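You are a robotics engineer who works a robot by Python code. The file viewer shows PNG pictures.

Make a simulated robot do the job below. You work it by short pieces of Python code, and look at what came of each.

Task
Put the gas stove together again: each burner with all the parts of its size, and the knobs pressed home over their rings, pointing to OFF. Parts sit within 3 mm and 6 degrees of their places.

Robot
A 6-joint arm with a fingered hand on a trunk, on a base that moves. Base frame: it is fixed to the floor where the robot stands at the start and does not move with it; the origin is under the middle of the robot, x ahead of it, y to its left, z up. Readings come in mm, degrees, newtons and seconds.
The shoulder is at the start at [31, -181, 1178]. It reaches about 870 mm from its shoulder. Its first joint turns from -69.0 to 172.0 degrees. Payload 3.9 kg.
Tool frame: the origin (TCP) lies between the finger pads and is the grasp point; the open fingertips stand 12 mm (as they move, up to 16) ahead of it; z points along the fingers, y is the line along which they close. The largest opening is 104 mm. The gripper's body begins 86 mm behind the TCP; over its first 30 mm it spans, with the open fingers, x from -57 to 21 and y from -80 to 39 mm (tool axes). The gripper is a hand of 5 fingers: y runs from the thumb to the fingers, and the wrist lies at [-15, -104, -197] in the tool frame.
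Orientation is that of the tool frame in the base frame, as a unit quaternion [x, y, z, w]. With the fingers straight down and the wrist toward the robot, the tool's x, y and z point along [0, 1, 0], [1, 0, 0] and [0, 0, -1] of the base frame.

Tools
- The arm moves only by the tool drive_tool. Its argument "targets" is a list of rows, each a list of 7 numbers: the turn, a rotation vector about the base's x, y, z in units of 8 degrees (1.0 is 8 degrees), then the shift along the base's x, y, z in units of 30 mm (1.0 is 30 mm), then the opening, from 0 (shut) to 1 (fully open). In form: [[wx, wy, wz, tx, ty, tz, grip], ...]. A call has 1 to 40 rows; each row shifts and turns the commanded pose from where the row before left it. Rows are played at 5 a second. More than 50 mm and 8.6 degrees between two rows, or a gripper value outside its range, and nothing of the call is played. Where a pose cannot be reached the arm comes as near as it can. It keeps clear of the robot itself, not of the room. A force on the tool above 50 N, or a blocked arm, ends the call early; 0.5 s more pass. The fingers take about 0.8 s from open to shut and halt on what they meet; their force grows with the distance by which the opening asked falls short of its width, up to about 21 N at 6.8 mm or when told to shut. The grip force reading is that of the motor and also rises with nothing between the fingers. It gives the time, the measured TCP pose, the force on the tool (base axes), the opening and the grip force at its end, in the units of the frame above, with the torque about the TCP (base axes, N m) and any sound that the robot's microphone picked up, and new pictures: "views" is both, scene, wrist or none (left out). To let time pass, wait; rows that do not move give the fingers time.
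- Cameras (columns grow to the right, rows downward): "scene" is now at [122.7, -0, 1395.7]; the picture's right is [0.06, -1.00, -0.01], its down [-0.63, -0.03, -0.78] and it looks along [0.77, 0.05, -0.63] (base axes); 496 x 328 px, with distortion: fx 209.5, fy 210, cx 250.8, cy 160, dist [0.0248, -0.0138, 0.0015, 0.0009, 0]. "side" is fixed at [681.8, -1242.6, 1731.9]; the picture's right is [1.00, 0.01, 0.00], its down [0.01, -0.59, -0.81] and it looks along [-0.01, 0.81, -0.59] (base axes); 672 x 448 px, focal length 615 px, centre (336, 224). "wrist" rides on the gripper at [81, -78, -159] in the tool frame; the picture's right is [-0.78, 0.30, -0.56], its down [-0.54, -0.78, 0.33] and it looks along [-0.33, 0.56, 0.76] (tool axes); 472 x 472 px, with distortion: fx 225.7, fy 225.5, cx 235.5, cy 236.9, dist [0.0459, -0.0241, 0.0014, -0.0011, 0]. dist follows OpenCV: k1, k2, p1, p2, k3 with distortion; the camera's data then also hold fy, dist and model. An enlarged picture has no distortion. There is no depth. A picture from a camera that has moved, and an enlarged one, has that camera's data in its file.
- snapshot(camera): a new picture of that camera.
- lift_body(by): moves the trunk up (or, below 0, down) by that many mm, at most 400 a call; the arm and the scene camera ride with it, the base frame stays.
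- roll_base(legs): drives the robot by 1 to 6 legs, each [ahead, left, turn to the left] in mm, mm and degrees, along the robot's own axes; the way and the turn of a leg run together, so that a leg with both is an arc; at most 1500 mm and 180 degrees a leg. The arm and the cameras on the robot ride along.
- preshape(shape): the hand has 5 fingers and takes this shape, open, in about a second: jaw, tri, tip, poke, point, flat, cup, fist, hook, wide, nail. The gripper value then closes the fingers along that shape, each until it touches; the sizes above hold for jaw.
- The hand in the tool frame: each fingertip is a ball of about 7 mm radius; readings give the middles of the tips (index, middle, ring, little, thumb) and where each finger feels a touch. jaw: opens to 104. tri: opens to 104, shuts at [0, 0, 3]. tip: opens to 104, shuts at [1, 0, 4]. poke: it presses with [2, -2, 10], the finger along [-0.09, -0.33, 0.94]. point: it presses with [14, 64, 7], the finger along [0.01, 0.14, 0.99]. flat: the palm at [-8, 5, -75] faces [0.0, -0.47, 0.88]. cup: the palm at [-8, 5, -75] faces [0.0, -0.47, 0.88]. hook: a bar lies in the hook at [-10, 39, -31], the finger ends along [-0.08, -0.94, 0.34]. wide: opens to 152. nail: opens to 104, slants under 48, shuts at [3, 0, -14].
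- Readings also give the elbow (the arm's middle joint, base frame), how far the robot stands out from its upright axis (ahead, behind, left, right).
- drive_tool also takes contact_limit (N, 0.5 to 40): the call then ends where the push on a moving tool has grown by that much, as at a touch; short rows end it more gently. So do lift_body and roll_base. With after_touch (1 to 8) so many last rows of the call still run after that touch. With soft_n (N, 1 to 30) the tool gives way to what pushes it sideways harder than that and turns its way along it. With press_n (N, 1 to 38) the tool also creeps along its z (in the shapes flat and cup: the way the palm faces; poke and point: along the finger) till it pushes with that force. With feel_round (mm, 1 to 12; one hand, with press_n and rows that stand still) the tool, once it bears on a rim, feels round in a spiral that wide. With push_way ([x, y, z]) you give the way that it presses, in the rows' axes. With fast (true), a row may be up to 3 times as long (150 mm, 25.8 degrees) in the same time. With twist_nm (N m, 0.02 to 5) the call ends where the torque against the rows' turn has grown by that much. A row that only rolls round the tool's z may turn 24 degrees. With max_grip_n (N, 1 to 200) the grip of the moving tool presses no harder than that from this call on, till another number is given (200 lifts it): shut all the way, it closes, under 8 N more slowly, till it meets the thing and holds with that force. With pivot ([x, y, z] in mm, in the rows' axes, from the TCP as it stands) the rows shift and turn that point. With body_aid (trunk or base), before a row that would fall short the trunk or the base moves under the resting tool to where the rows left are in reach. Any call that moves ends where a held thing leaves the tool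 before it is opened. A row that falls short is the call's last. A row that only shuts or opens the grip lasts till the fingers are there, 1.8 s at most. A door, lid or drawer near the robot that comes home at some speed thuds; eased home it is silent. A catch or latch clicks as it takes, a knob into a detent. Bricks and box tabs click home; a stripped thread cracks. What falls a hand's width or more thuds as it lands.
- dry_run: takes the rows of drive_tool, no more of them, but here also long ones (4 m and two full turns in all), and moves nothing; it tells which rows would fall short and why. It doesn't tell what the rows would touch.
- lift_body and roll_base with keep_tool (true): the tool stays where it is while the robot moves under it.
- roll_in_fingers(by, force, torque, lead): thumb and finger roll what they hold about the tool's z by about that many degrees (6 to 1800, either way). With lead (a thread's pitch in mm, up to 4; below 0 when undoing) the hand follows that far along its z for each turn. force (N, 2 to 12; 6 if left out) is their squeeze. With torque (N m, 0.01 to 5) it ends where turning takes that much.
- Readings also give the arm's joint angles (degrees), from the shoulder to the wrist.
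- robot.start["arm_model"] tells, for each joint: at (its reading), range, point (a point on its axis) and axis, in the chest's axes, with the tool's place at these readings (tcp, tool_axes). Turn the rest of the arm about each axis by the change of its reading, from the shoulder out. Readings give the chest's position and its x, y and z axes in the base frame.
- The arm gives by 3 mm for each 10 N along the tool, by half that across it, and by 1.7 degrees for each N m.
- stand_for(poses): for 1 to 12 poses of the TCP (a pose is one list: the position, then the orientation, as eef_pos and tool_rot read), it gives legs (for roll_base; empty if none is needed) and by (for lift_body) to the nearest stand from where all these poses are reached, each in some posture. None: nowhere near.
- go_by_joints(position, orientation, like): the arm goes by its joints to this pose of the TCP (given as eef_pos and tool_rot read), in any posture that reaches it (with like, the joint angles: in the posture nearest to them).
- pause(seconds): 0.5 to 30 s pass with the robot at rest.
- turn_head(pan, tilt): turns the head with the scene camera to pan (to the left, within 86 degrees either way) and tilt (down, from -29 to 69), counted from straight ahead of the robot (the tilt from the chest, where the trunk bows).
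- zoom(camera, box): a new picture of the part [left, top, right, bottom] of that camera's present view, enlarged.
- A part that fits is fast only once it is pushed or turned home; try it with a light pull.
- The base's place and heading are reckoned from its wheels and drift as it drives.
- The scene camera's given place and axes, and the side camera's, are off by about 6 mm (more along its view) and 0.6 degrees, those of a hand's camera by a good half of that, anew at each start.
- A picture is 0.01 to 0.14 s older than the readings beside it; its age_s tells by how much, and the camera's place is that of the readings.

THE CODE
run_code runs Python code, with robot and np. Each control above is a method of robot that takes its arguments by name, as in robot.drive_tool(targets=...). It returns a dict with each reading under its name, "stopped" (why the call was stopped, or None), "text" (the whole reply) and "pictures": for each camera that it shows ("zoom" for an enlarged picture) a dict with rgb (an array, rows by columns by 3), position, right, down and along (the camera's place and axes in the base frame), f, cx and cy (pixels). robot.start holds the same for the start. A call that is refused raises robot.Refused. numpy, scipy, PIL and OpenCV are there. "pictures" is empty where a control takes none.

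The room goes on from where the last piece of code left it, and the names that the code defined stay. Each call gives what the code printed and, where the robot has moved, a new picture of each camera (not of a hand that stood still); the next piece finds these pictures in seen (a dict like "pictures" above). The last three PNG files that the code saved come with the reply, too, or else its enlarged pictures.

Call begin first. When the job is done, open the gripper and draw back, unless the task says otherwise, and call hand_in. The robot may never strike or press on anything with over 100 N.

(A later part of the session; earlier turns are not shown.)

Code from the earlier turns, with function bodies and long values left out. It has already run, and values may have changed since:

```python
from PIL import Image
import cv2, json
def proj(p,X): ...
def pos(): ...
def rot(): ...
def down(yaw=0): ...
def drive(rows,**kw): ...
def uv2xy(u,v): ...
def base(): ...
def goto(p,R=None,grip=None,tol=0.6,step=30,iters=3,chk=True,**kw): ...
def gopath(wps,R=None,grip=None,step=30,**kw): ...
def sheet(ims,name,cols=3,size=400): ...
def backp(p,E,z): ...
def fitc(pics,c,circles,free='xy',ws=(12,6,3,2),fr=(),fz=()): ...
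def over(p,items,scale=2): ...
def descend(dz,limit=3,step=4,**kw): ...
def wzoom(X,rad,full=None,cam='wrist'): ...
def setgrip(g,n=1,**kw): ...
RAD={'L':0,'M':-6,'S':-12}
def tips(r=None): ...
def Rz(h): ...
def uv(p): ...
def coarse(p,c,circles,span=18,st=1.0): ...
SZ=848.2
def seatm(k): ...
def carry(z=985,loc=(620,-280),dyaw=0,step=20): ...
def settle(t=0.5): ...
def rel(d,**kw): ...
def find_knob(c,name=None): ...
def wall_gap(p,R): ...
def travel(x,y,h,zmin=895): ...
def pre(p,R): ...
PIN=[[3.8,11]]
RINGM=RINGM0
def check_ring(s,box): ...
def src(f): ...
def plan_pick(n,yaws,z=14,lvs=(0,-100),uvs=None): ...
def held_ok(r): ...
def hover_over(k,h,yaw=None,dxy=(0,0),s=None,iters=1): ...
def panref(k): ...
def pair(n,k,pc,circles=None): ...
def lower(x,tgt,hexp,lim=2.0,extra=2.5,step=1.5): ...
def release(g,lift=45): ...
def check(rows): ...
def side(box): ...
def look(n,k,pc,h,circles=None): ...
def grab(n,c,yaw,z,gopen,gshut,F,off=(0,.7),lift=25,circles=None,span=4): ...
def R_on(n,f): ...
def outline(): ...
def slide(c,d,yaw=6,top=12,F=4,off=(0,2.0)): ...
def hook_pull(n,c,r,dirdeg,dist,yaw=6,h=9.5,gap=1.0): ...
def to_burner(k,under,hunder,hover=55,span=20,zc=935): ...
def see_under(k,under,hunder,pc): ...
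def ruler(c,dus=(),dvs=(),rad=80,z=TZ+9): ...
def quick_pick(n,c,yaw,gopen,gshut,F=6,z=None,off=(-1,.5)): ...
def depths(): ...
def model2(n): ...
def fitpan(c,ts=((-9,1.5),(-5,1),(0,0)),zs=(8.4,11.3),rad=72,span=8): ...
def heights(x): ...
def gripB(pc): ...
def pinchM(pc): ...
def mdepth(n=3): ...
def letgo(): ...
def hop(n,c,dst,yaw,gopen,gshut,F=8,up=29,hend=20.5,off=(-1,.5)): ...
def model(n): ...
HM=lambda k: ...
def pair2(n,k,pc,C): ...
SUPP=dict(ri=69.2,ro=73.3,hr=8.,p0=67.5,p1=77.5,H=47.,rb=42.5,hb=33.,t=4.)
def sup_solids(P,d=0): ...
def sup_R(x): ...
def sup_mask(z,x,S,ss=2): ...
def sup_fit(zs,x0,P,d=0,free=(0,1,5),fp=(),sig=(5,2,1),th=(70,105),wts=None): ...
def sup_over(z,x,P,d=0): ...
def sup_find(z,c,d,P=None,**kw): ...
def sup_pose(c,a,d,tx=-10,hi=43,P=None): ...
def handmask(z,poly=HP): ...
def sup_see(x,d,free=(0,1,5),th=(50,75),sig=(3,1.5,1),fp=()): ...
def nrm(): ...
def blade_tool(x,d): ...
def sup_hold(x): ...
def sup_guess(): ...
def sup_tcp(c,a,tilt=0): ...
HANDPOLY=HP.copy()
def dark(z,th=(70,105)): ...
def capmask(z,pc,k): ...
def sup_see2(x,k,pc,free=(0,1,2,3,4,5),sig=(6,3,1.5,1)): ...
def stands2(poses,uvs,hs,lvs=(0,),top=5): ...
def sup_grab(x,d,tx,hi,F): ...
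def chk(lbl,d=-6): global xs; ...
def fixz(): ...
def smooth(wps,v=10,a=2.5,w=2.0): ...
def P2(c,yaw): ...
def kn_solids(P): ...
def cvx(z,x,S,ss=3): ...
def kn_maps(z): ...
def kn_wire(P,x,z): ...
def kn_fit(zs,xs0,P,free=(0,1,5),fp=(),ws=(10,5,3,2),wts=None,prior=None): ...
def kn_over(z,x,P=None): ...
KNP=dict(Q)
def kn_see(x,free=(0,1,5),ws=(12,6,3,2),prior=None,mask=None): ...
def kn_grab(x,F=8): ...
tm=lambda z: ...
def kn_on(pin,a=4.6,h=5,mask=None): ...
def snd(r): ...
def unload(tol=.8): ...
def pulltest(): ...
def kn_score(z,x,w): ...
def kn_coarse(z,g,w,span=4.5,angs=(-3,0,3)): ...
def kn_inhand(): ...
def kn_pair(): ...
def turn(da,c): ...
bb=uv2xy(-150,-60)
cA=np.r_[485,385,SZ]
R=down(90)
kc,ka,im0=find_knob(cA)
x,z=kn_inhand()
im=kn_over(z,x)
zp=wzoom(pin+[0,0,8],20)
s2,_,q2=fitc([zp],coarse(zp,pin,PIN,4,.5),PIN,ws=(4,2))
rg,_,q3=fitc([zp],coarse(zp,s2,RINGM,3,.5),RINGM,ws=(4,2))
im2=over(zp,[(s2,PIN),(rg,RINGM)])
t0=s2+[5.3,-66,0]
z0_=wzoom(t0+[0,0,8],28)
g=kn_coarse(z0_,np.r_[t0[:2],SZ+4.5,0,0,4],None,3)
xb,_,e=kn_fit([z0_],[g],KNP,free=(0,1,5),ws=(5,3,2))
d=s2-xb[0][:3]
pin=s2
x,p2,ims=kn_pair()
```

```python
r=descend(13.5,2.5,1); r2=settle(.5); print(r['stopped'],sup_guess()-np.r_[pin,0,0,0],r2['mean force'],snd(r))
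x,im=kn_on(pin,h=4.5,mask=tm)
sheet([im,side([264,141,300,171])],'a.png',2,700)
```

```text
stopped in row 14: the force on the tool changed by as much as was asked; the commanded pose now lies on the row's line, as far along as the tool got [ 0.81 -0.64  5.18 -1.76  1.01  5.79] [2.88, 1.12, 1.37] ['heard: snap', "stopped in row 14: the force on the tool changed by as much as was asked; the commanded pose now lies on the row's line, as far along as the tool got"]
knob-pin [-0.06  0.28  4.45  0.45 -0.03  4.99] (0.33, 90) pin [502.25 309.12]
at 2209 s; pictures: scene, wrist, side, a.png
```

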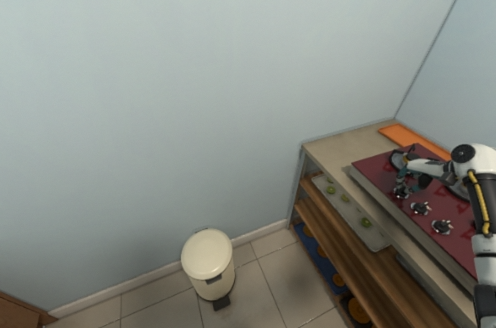

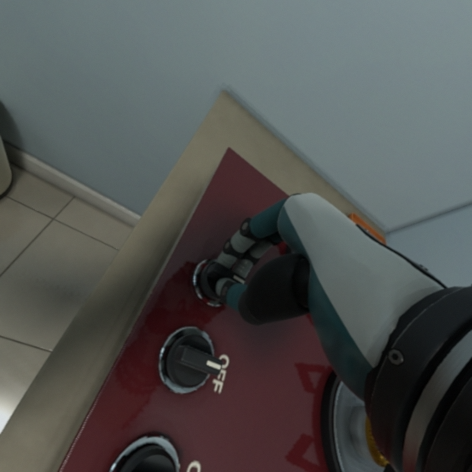

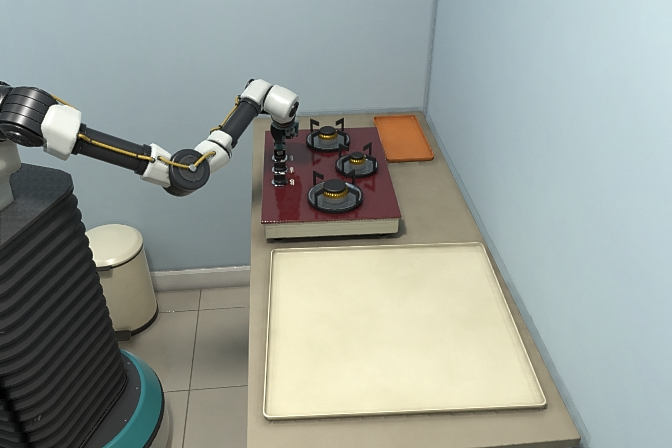

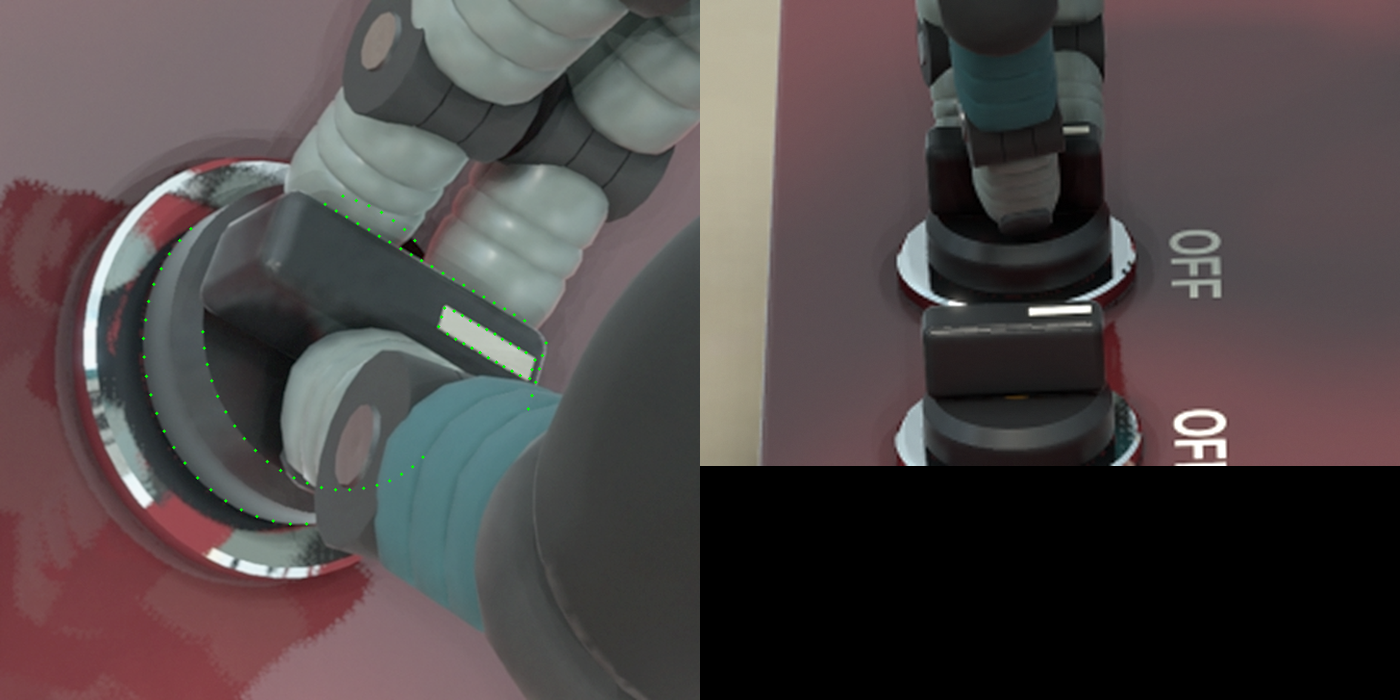

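```python
r=drive([[0,0,0,0,0,0,0.]]*8,press_n=10); print(snd(r),r.get('mean force'))
pulltest()
drive([[0,0,0,0,0,0,g_] for g_ in (.1,.14,.2,.25,.25,.25)]); tips(); rel([0,0,65],step=8); rel([35,10,10]); settle()
pin2=pin.copy(); ims=[]; XS=[]
for i in range(3):
    t0=pin2+np.array([5.3,-66,0])*i; z=wzoom(t0+[0,0,10],30); g=kn_coarse(z,np.r_[t0[:2],SZ+4.5,0,0,4],None,4); xb,_,e=kn_fit([z],[g],KNP,free=(0,1,5),ws=(5,3,2)); XS.append(xb[0]); print(xb[0],e); ims.append(kn_over(z,xb[0]))
d=XS[0]-XS[2]; print('row normal',np.degrees(np.arctan2(d[1],d[0]))-90)
sheet(ims+[side([258,143,308,193])],'a.png',2,800)
```

```text
[] [2.73, 0.19, 7.91]
pull [2.4, -0.77, -1.09, -0.75, -2.33]
gap 28.1 F 0.1 tips [[9.9, 20.6, 3.4], [-8.0, 20.1, 3.7], [-24.3, -6.6, -55.9], [-35.9, -7.9, -62.0], [-0.4, -19.9, 3.0]] 
   touch None z 875.6 f [0.9, 0.9, 0.7]
[501.32 308.9  852.7    0.     0.     3.81] (0.26, 102)
[506.44 242.85 852.7    0.     0.     4.3 ] (0.15, 104)
[511.53 176.89 852.7    0.     0.     1.87] (0.25, 112)
row normal 4.4247646156989475
at 2230 s; pictures: scene, wrist, side, a.png
```

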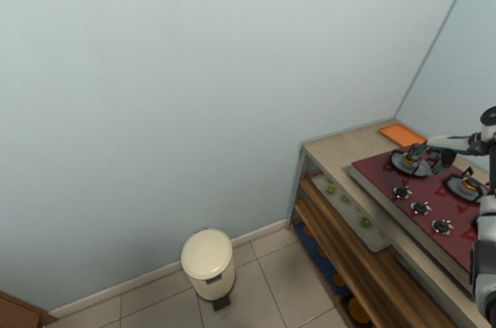

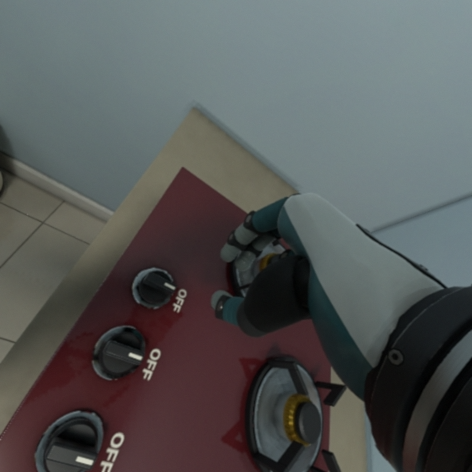

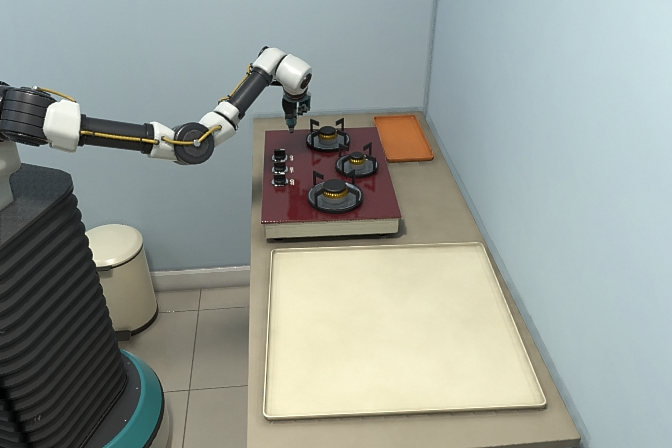

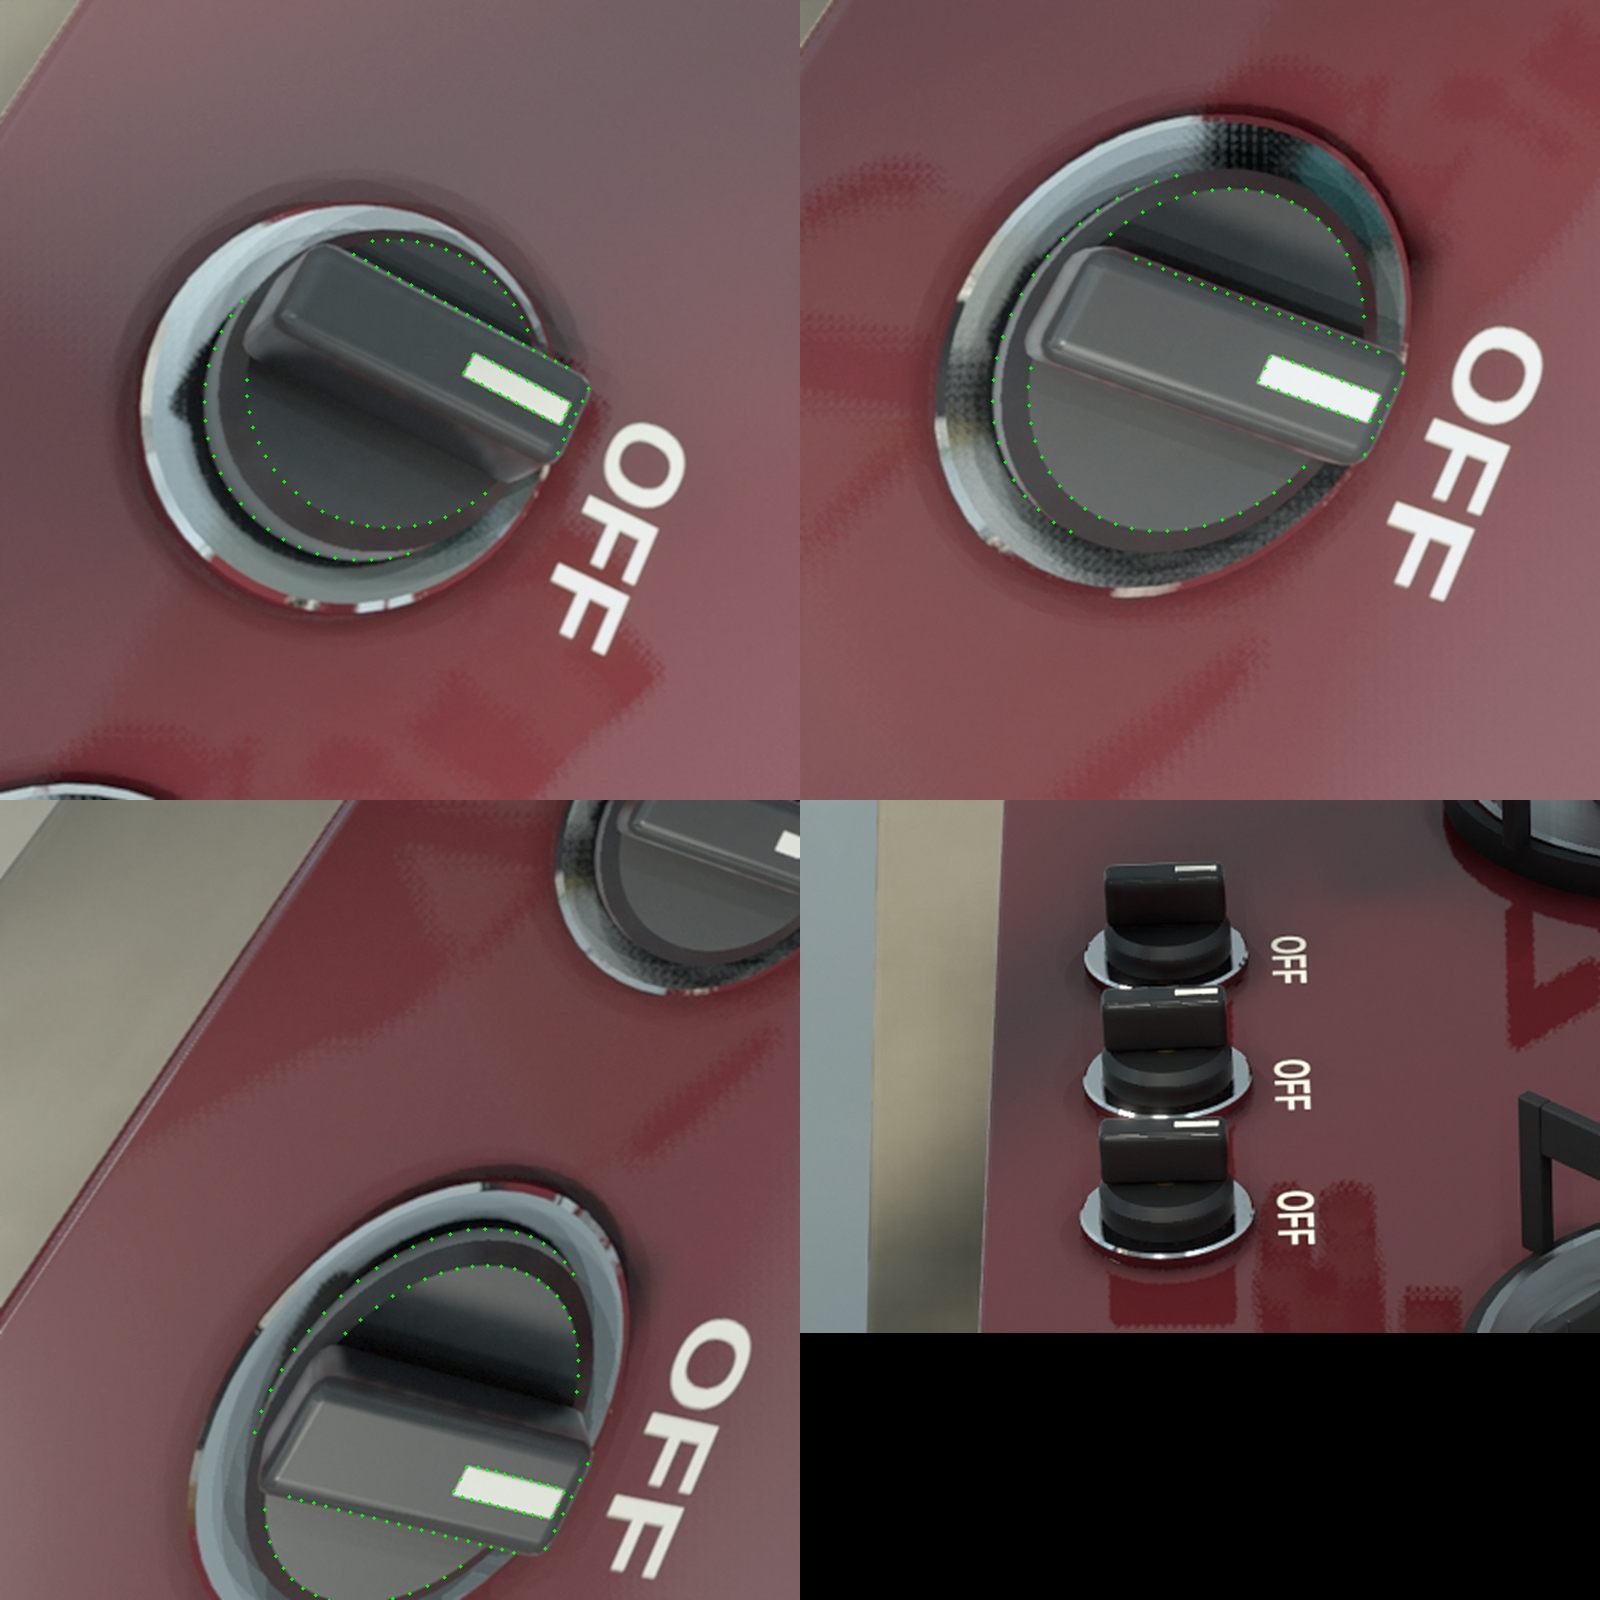

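```python
for x in XS:
    t=np.r_[x[:2]+[33,2.5],SZ]; z=wzoom(t,20); a=np.asarray(z['rgb'],float); m=a.min(2)>.6*np.percentile(a.min(2),99.5)
    B=backp(z,np.argwhere(m)[:,::-1].astype(float),SZ)[:,:2]-x[:2]; L=Rz(-4.42).apply(np.c_[B,0*B[:,0]]); L=L[(L[:,0]>26.5)&(L[:,0]<42)&(abs(L[:,1])<18)]
    lo,hi=np.percentile(L[:,1],[.2,99.8]); print('text from %.1f to %.1f, at %.1f: %.1f deg off the normal'%(lo,hi,L[:,0].mean(),np.degrees(np.arctan2((lo+hi)/2,L[:,0].mean()))))
for n in ('headL','crownL','capL','panL'):
    try: print(n,model(n))
    except Exception as e: print(n,e)
print(seatm('L'))
carry(z=1000,dyaw=0)
```

```text
text from -12.6 to 12.7, at 32.8: 0.1 deg off the normal
text from -12.5 to 12.8, at 32.7: 0.3 deg off the normal
text from -11.9 to 12.9, at 32.6: 0.9 deg off the normal
headL [[35.2, 16.5], [23.6, 21.5], [7, 21.5]]
crownL None
capL [[27.5, 12], [30, 10], [30, 3, (-50, 50)]]
panL [[28.85, 1.7], [68.1, 9.9], [59.5, 1.7, (90, 270)]]
[[28, 7], [28, 0, (-60, 60)], [26, 9, (-80, 80)]]
at 2235 s; pictures: scene, wrist, side, 3874_zoom.png, 3876_zoom.png, 3878_zoom.png
```

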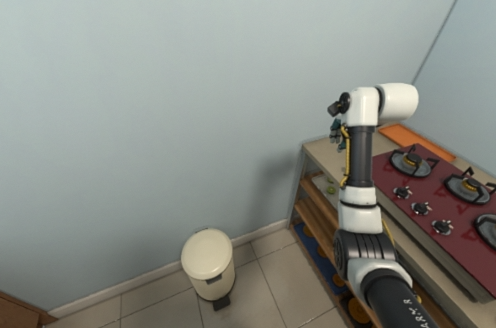

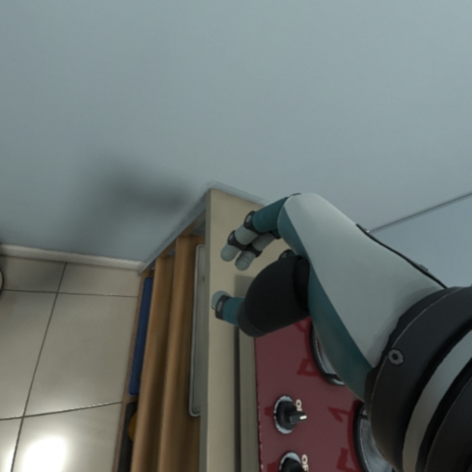

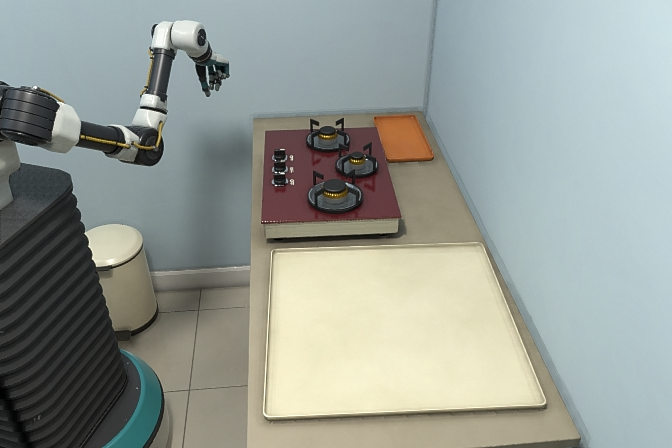

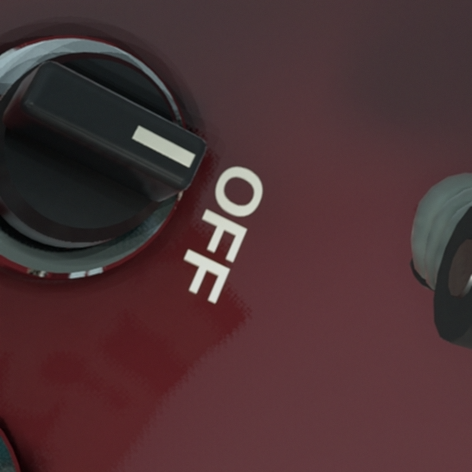

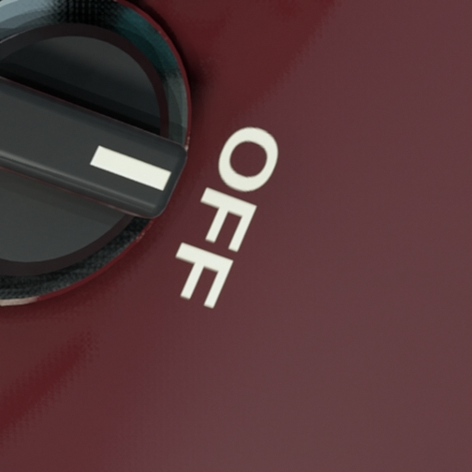

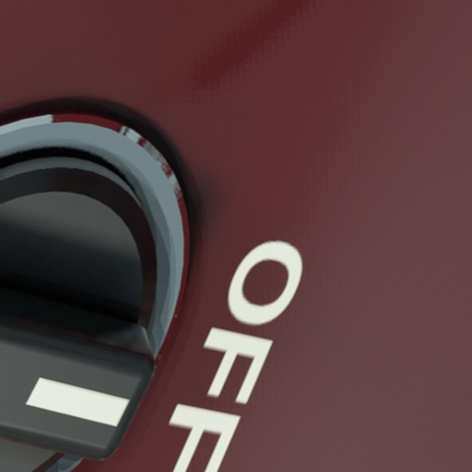

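```python
print('wall gap',wall_gap(pos(),rot()),settle(.5)['mean force'])
b=base(); travel(b[0],b[1],52); bb=uv2xy(60,-60); travel(bb[0],bb[1],52)
CEN={'L':np.r_[659,110,SZ],'S':np.r_[720,263,SZ],'M':np.r_[636,411,SZ]}
TOP={}
def topview(k,yaw):
    R=down(yaw); cam=R.apply([82,-80,-160]); p=np.r_[CEN[k][:2]-cam[:2],SZ+85]; print(k,pre(p,R))
    e=pre(p,R)
    if e[0]>1 or e[1]<5 or e[4]<40: return None
    gopath([(np.r_[pos()[:2],max(pos()[2],SZ+110)],rot()),(p+[0,0,25],R),(p,R)],iters=1); settle(); TOP[k]=wzoom(CEN[k]+[0,0,20],90+RAD[k]); return TOP[k]
for k in 'MSL':
    for yaw in (10,25,40,55): 
        R=down(yaw); p=np.r_[CEN[k][:2]-R.apply([82,-80,-160])[:2],SZ+85]; print(k,yaw,p.round(),pre(p,R))
```

```text
wall gap 190.40376694933138 [-0.01, 0.6, -0.01]
base [-143.7  -81.6   52.4]
base [ 63.4 -51.7  52.7]
M 10 [729. 344. 933.] (0.0, 22, 146, array([ 410.,  113., 1043.]), 220)
M 25 [743. 370. 933.] (0.0, 24, 157, array([ 424.,  116., 1072.]), 192)
M 40 [750. 400. 933.] (1.2, 7, 183, array([ 438.,  125., 1152.]), 177)
M 55 [749. 429. 933.] (19.0, 9, 178, array([ 440.,  123., 1150.]), 177)
S 10 [813. 196. 933.] (0.0, 31, 90, array([ 470.,   18., 1005.]), 153)
S 25 [827. 222. 933.] (0.0, 38, 114, array([ 480.,   26., 1029.]), 125)
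S 40 [834. 252. 933.] (0.0, 42, 144, array([ 490.,   39., 1065.]), 110)
S 55 [833. 281. 933.] (1.5, 12, 187, array([ 499.,   59., 1151.]), 109)
L 10 [752.  43. 933.] (0.0, 19, 95, array([ 479., -196.,  970.]), 230)
L 25 [766.  69. 933.] (0.0, 26, 100, array([ 486., -181.,  975.]), 202)
L 40 [773.  99. 933.] (0.0, 29, 103, array([ 492., -156.,  978.]), 187)
L 55 [772. 128. 933.] (0.0, 28, 109, array([ 498., -127.,  984.]), 186)
at 2239 s; pictures: scene, wrist, side
```

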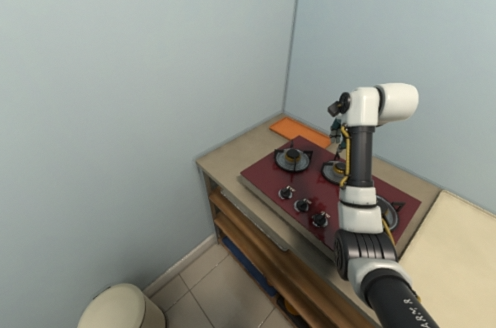

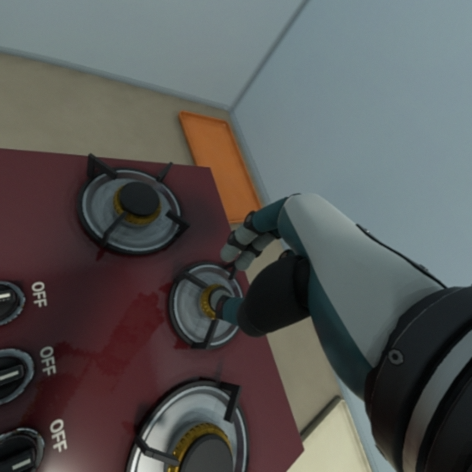

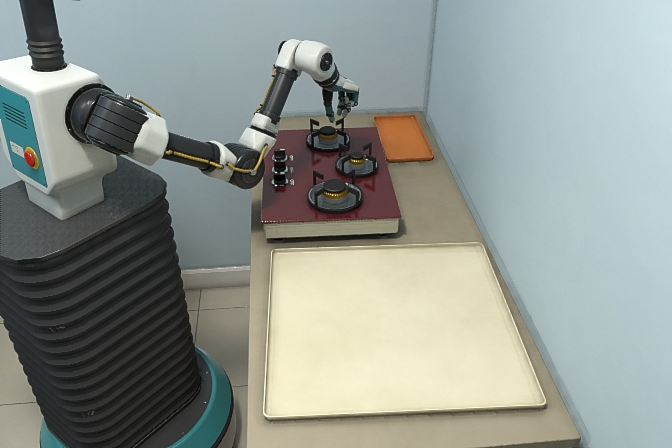

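```python
ims=[]; RES={}
def rect(z,c,h,rad,n=660):
    t=np.linspace(-rad,rad,n); X,Y=np.meshgrid(t,-t); U=proj(z,np.c_[X.ravel()+c[0],Y.ravel()+c[1],np.full(n*n,SZ+h)]).astype(np.float32)
    I=cv2.remap(np.asarray(z['rgb']),U[:,0].reshape(n,n),U[:,1].reshape(n,n),cv2.INTER_CUBIC); return (255*(I/255.)**.7).astype(np.uint8)
for k,yaw in (('M',20),('S',25),('L',30)):
    z=topview(k,yaw); d=RAD[k]
    PR=[[68.1+d,9.9],[65.0+d,9.9]]
    pc,_,q=fitc([z],coarse(z,CEN[k],[[68.1+d,9.9],[59.5+d,1.7]],8,.5),[[59.5+d,1.7],[65.2+d,9.9]],ws=(3,2,1.5))
    CP=[[30+d,39.5]]; cc,_,q2=fitc([z],coarse(z,pc,CP,3,.25),CP,ws=(3,2,1.5))
    CR=[[36+d,28]]; cr,_,q3=fitc([z],coarse(z,pc,CR,3,.25),CR,ws=(3,2,1.5))
    w=handmask(z,HANDPOLY)*capmask(z,pc,k); x,Q,e=sup_fit([z],np.r_[pc,0,0,50],SUPP,d,free=(0,1,5),th='red',wts=[w],sig=(3,1.5,1))
    print(k,'cam off',(np.array(z['position'])-pc)[:2].round(1),'pan',pc[:2],q,'cap-pan',(cc-pc)[:2],q2,'crown-pan',(cr-pc)[:2],q3,'sup-pan',x[:2]-pc[:2],x[5])
    RES[k]=(pc,cc,cr,x); ims.append(rect(z,pc,9,85+d))
sheet(ims,'a.png',3,660)
```

```text
M (0.0, 24, 145, array([ 419.,  114., 1060.]), 200)
M cam off [ 1.4 -1. ] pan [634.34 411.93] (0.24, 135, 135) cap-pan [-1.58  0.95] (0.24, 117, 117) crown-pan [-0.75 -0.04] (0.36, 60, 60) sup-pan [-0.36  1.9 ] 49.30380263521644
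S (0.0, 37, 112, array([ 481.,   25., 1027.]), 125)
S cam off [-0.8 -0.4] pan [719.92 262.88] (0.25, 175, 175) cap-pan [-0.65 -0.4 ] (0.24, 113, 113) crown-pan [ 0.12 -0.52] (0.26, 70, 70) sup-pan [-1.06  0.87] 50.277076741183144
L (0.0, 27, 99, array([ 489., -174.,  974.]), 196)
L cam off [0.5 3.8] pan [659.64 104.89] (0.24, 143, 143) cap-pan [-0.96 -0.82] (0.24, 109, 109) crown-pan [ 0.37 -1.  ] (0.34, 60, 60) sup-pan [1.66 0.24] 49.09134973305685
at 2250 s; pictures: scene, wrist, side, a.png
```

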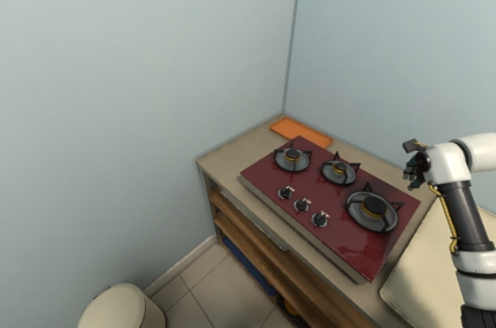

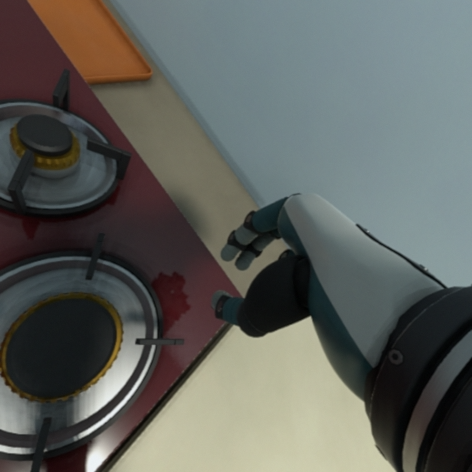

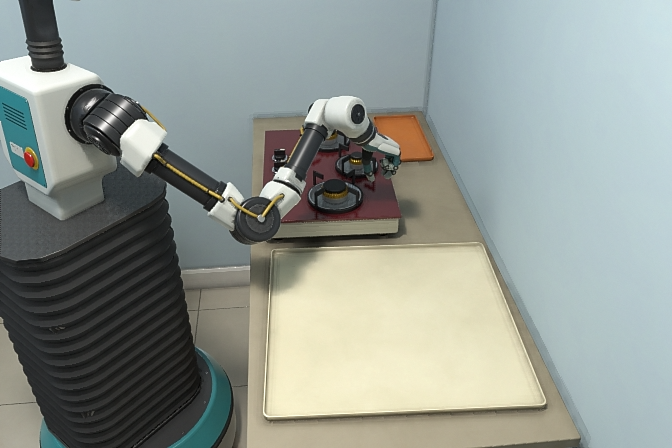

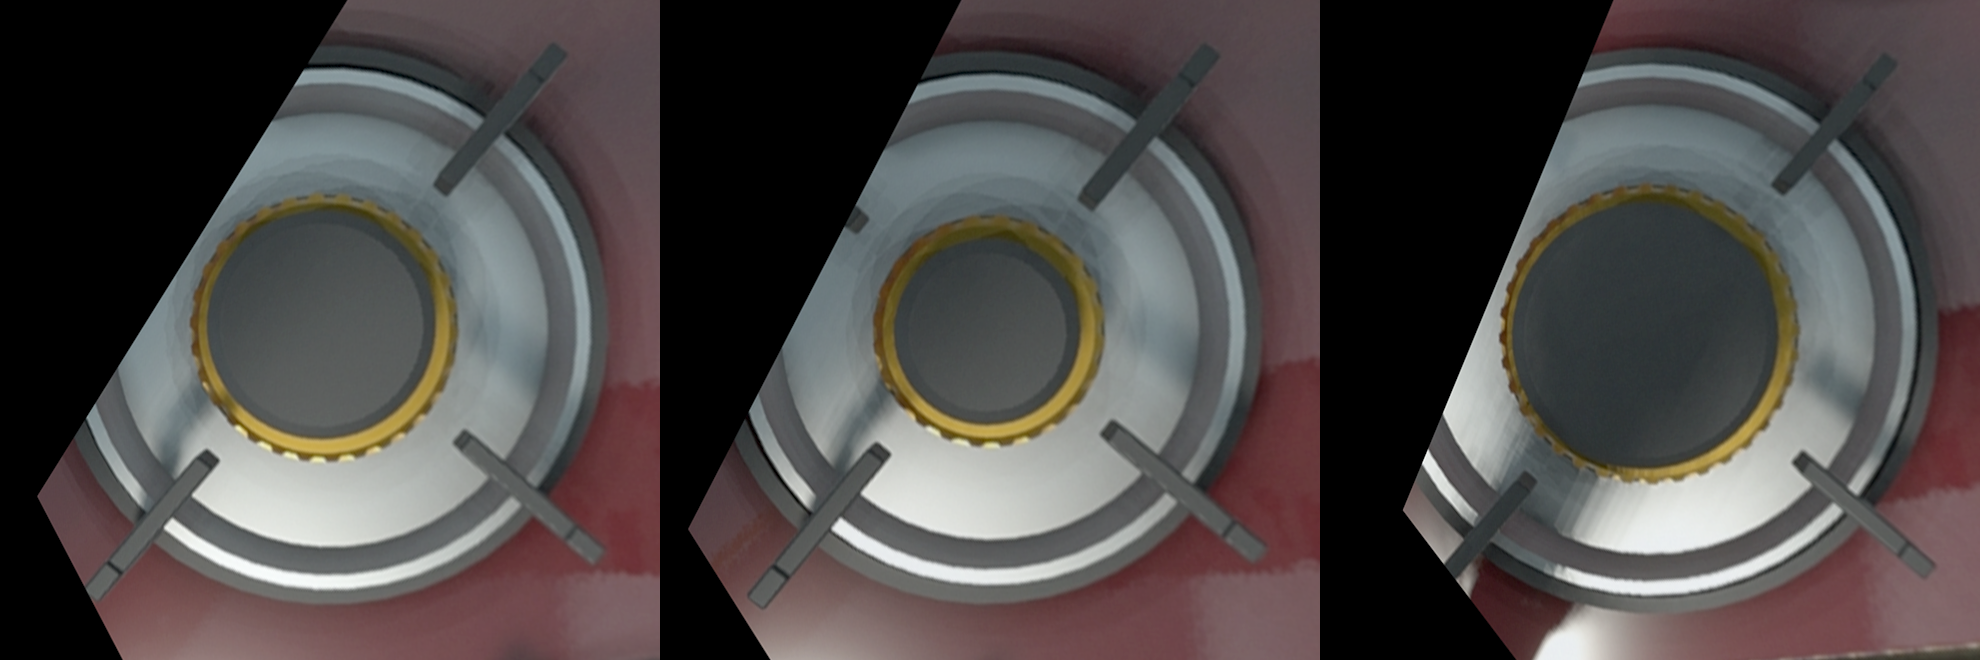

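```python
import os,glob
fs=sorted(glob.glob('*.png'),key=os.path.getmtime); print(os.getcwd(),len(fs),fs[:5],fs[-8:])
if fs:
    f=[a for a in fs if 'zoom' in a]
    if f: print(Image.open(f[-1]).info)
```

```text
/workdir/runs/start0 3 ['c.png', 'b.png', 'a.png'] ['c.png', 'b.png', 'a.png']
at 2250 s; pictures: none, as the robot has not moved
```

```python
carry(z=1020,loc=(520,-400),dyaw=0)
S0=robot.start['pictures']['side']; S1=robot.snapshot(camera='side')['pictures']['side']
def crop(p,b,s=10): return cv2.resize(np.asarray(p['rgb'])[b[1]:b[3],b[0]:b[2]],None,fx=s,fy=s,interpolation=cv2.INTER_CUBIC)
BX={'L':[303,165,367,229],'S':[325,131,389,195],'M':[296,108,360,172]}
sheet([crop(S0,BX[k]) for k in 'LSM']+[crop(S1,BX[k]) for k in 'LSM'],'a.png',3,640)
print(S0['position'],S1['position'],S0['f'],S0['cx'])
```

```text
[  681.8 -1242.6  1731.9] [  681.8 -1242.6  1731.9] 615.4 336.0
at 2253 s; pictures: scene, wrist, side, a.png
```

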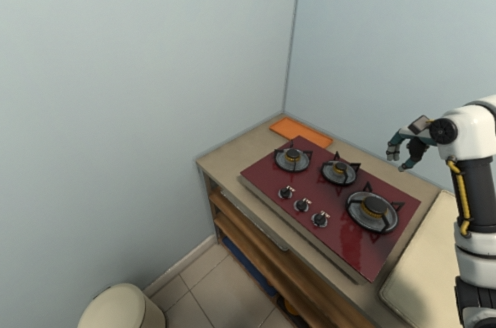

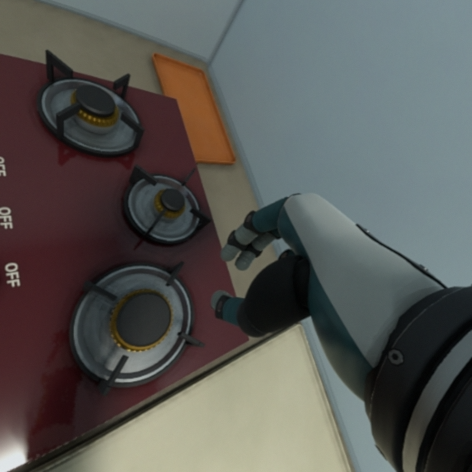

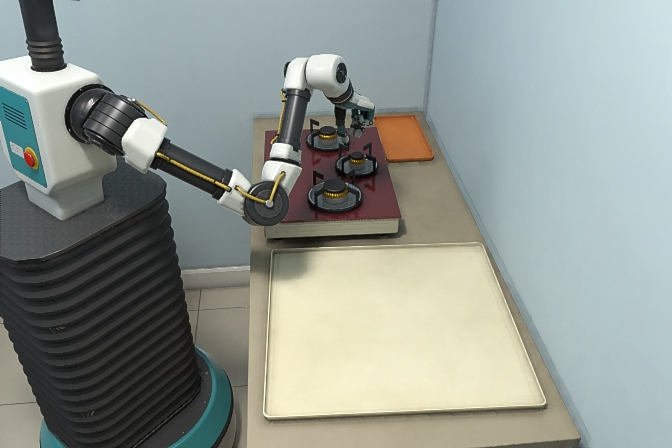

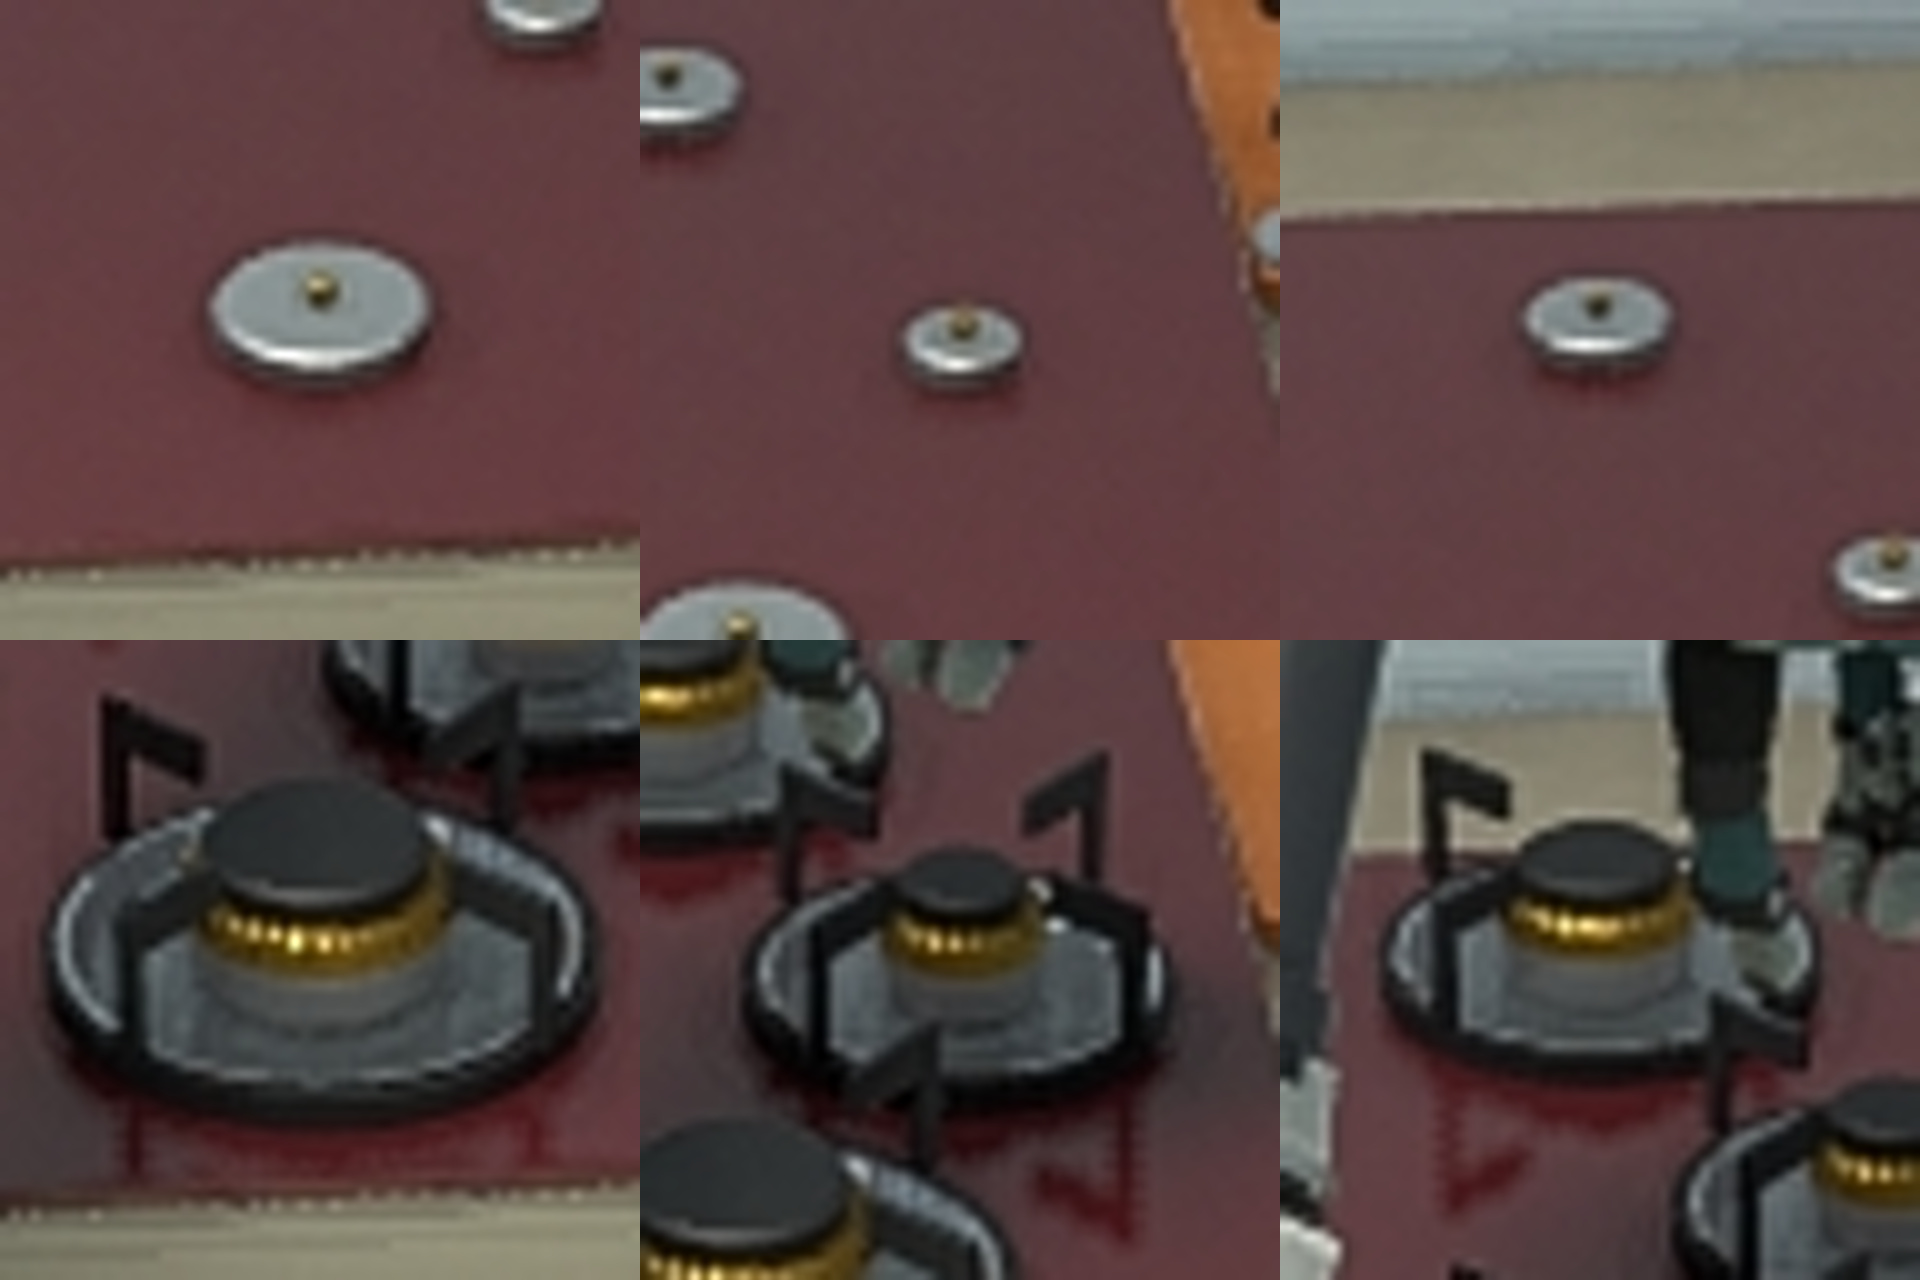

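```python
bb=uv2xy(-250,-200); travel(bb[0],bb[1],base()[2]); setgrip(1.0,4); r=settle(3); print(pos(),uv(pos()),r['mean force'],r.get('touch'))
ims=[side([302,165,368,218]),side([329,141,385,181]),side([300,115,356,155]),side([256,143,312,193]),side([240,105,445,245]),robot.snapshot(camera='side')['pictures']['side']]
S=Image.new('RGB',(2016,896))
for i,z in enumerate(ims): S.paste(Image.fromarray(np.asarray(z['rgb'])).resize((672,448)),((i%3)*672,(i//3)*448))
S.save('a.png')
```

```text
base [-219.6 -223.3   52.7]
[ 410.4  -52.3 1021.2] [402.37 -96.32] [0.03, -0.09, -0.06] None
at 2268 s; pictures: scene, wrist, side
```

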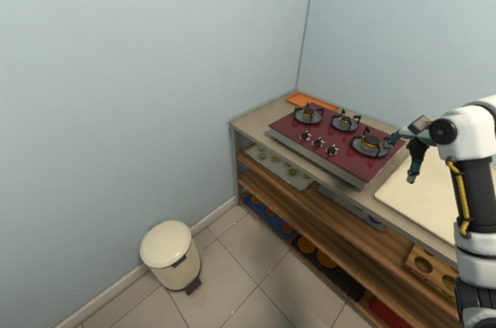

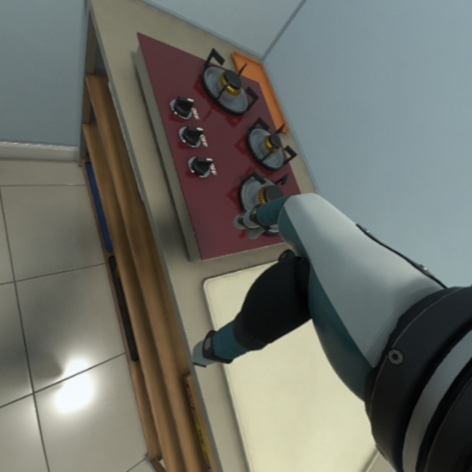

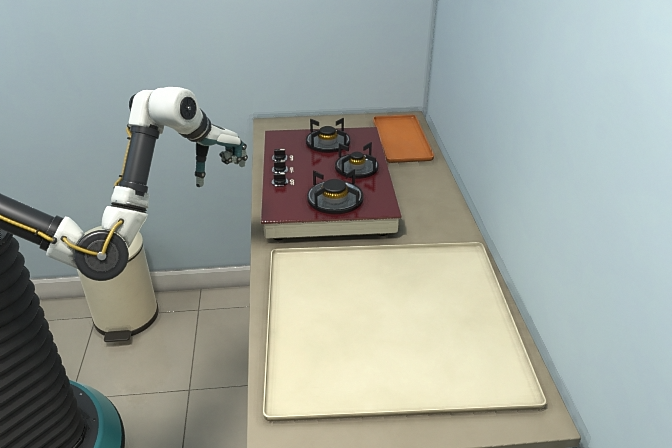

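```python
ims=[side([302,165,368,218]),side([329,141,385,181]),side([300,115,356,155]),side([256,143,312,193]),robot.start['pictures']['side'],robot.snapshot(camera='side')['pictures']['side']]
S=Image.new('RGB',(2016,896))
for i,z in enumerate(ims): S.paste(Image.fromarray(np.asarray(z['rgb']).astype(np.uint8)).resize((672,448)),((i%3)*672,(i//3)*448))
S.save('final.png')
```

```text
at 2272 s; pictures: none, as the robot has not moved
```

```python
print(os.path.exists('final.png'),os.path.abspath('final.png'))
sheet(ims,'a.png',3,660)
```

```text
True /workdir/runs/start0/final.png
at 2272 s; pictures: a.png
```

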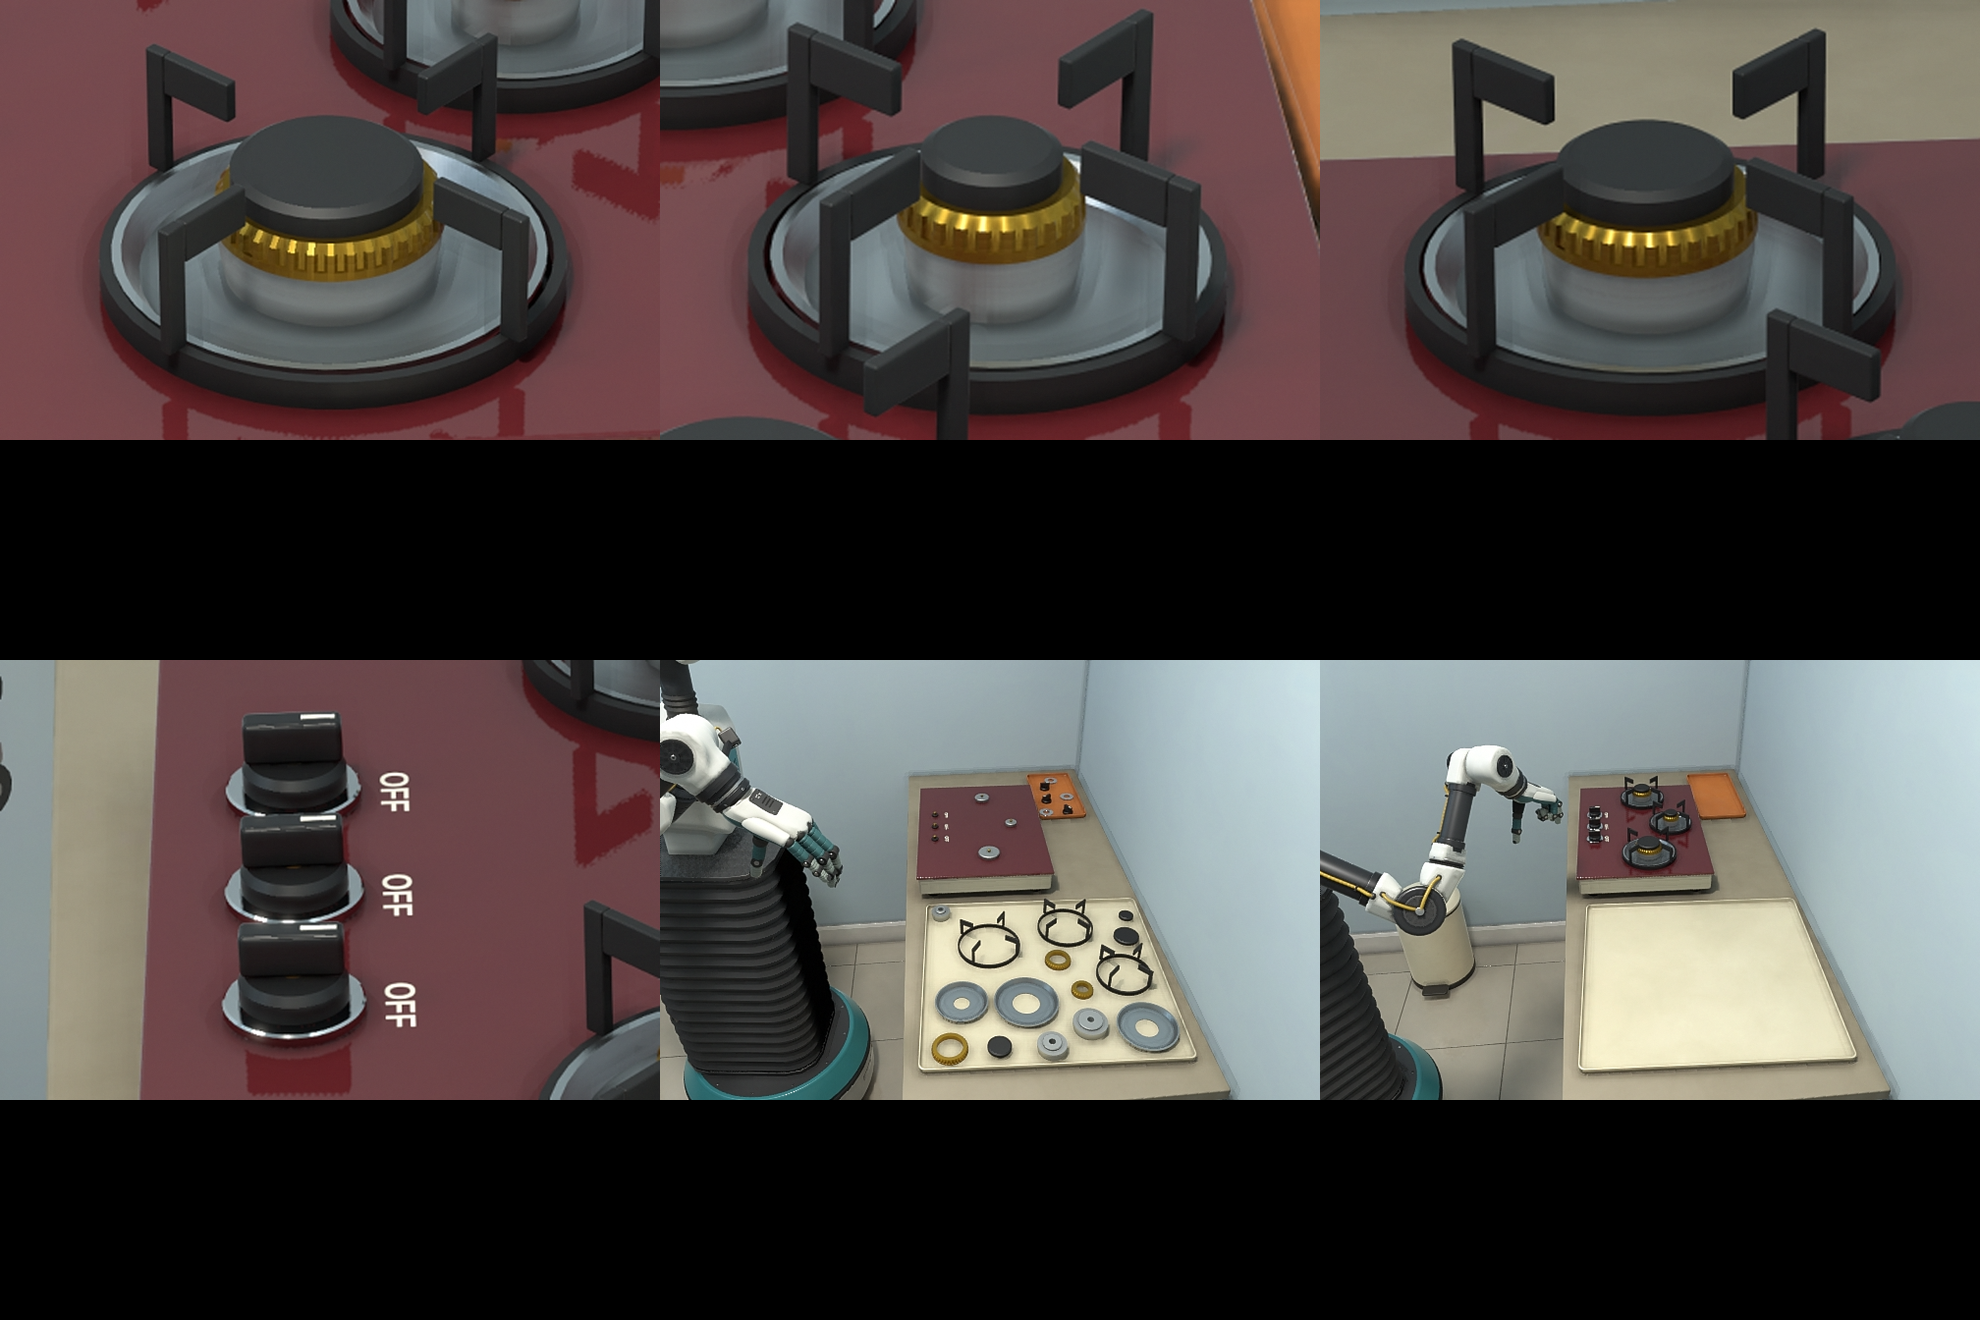

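Request:
hand_in()

```text
Handed in.
```

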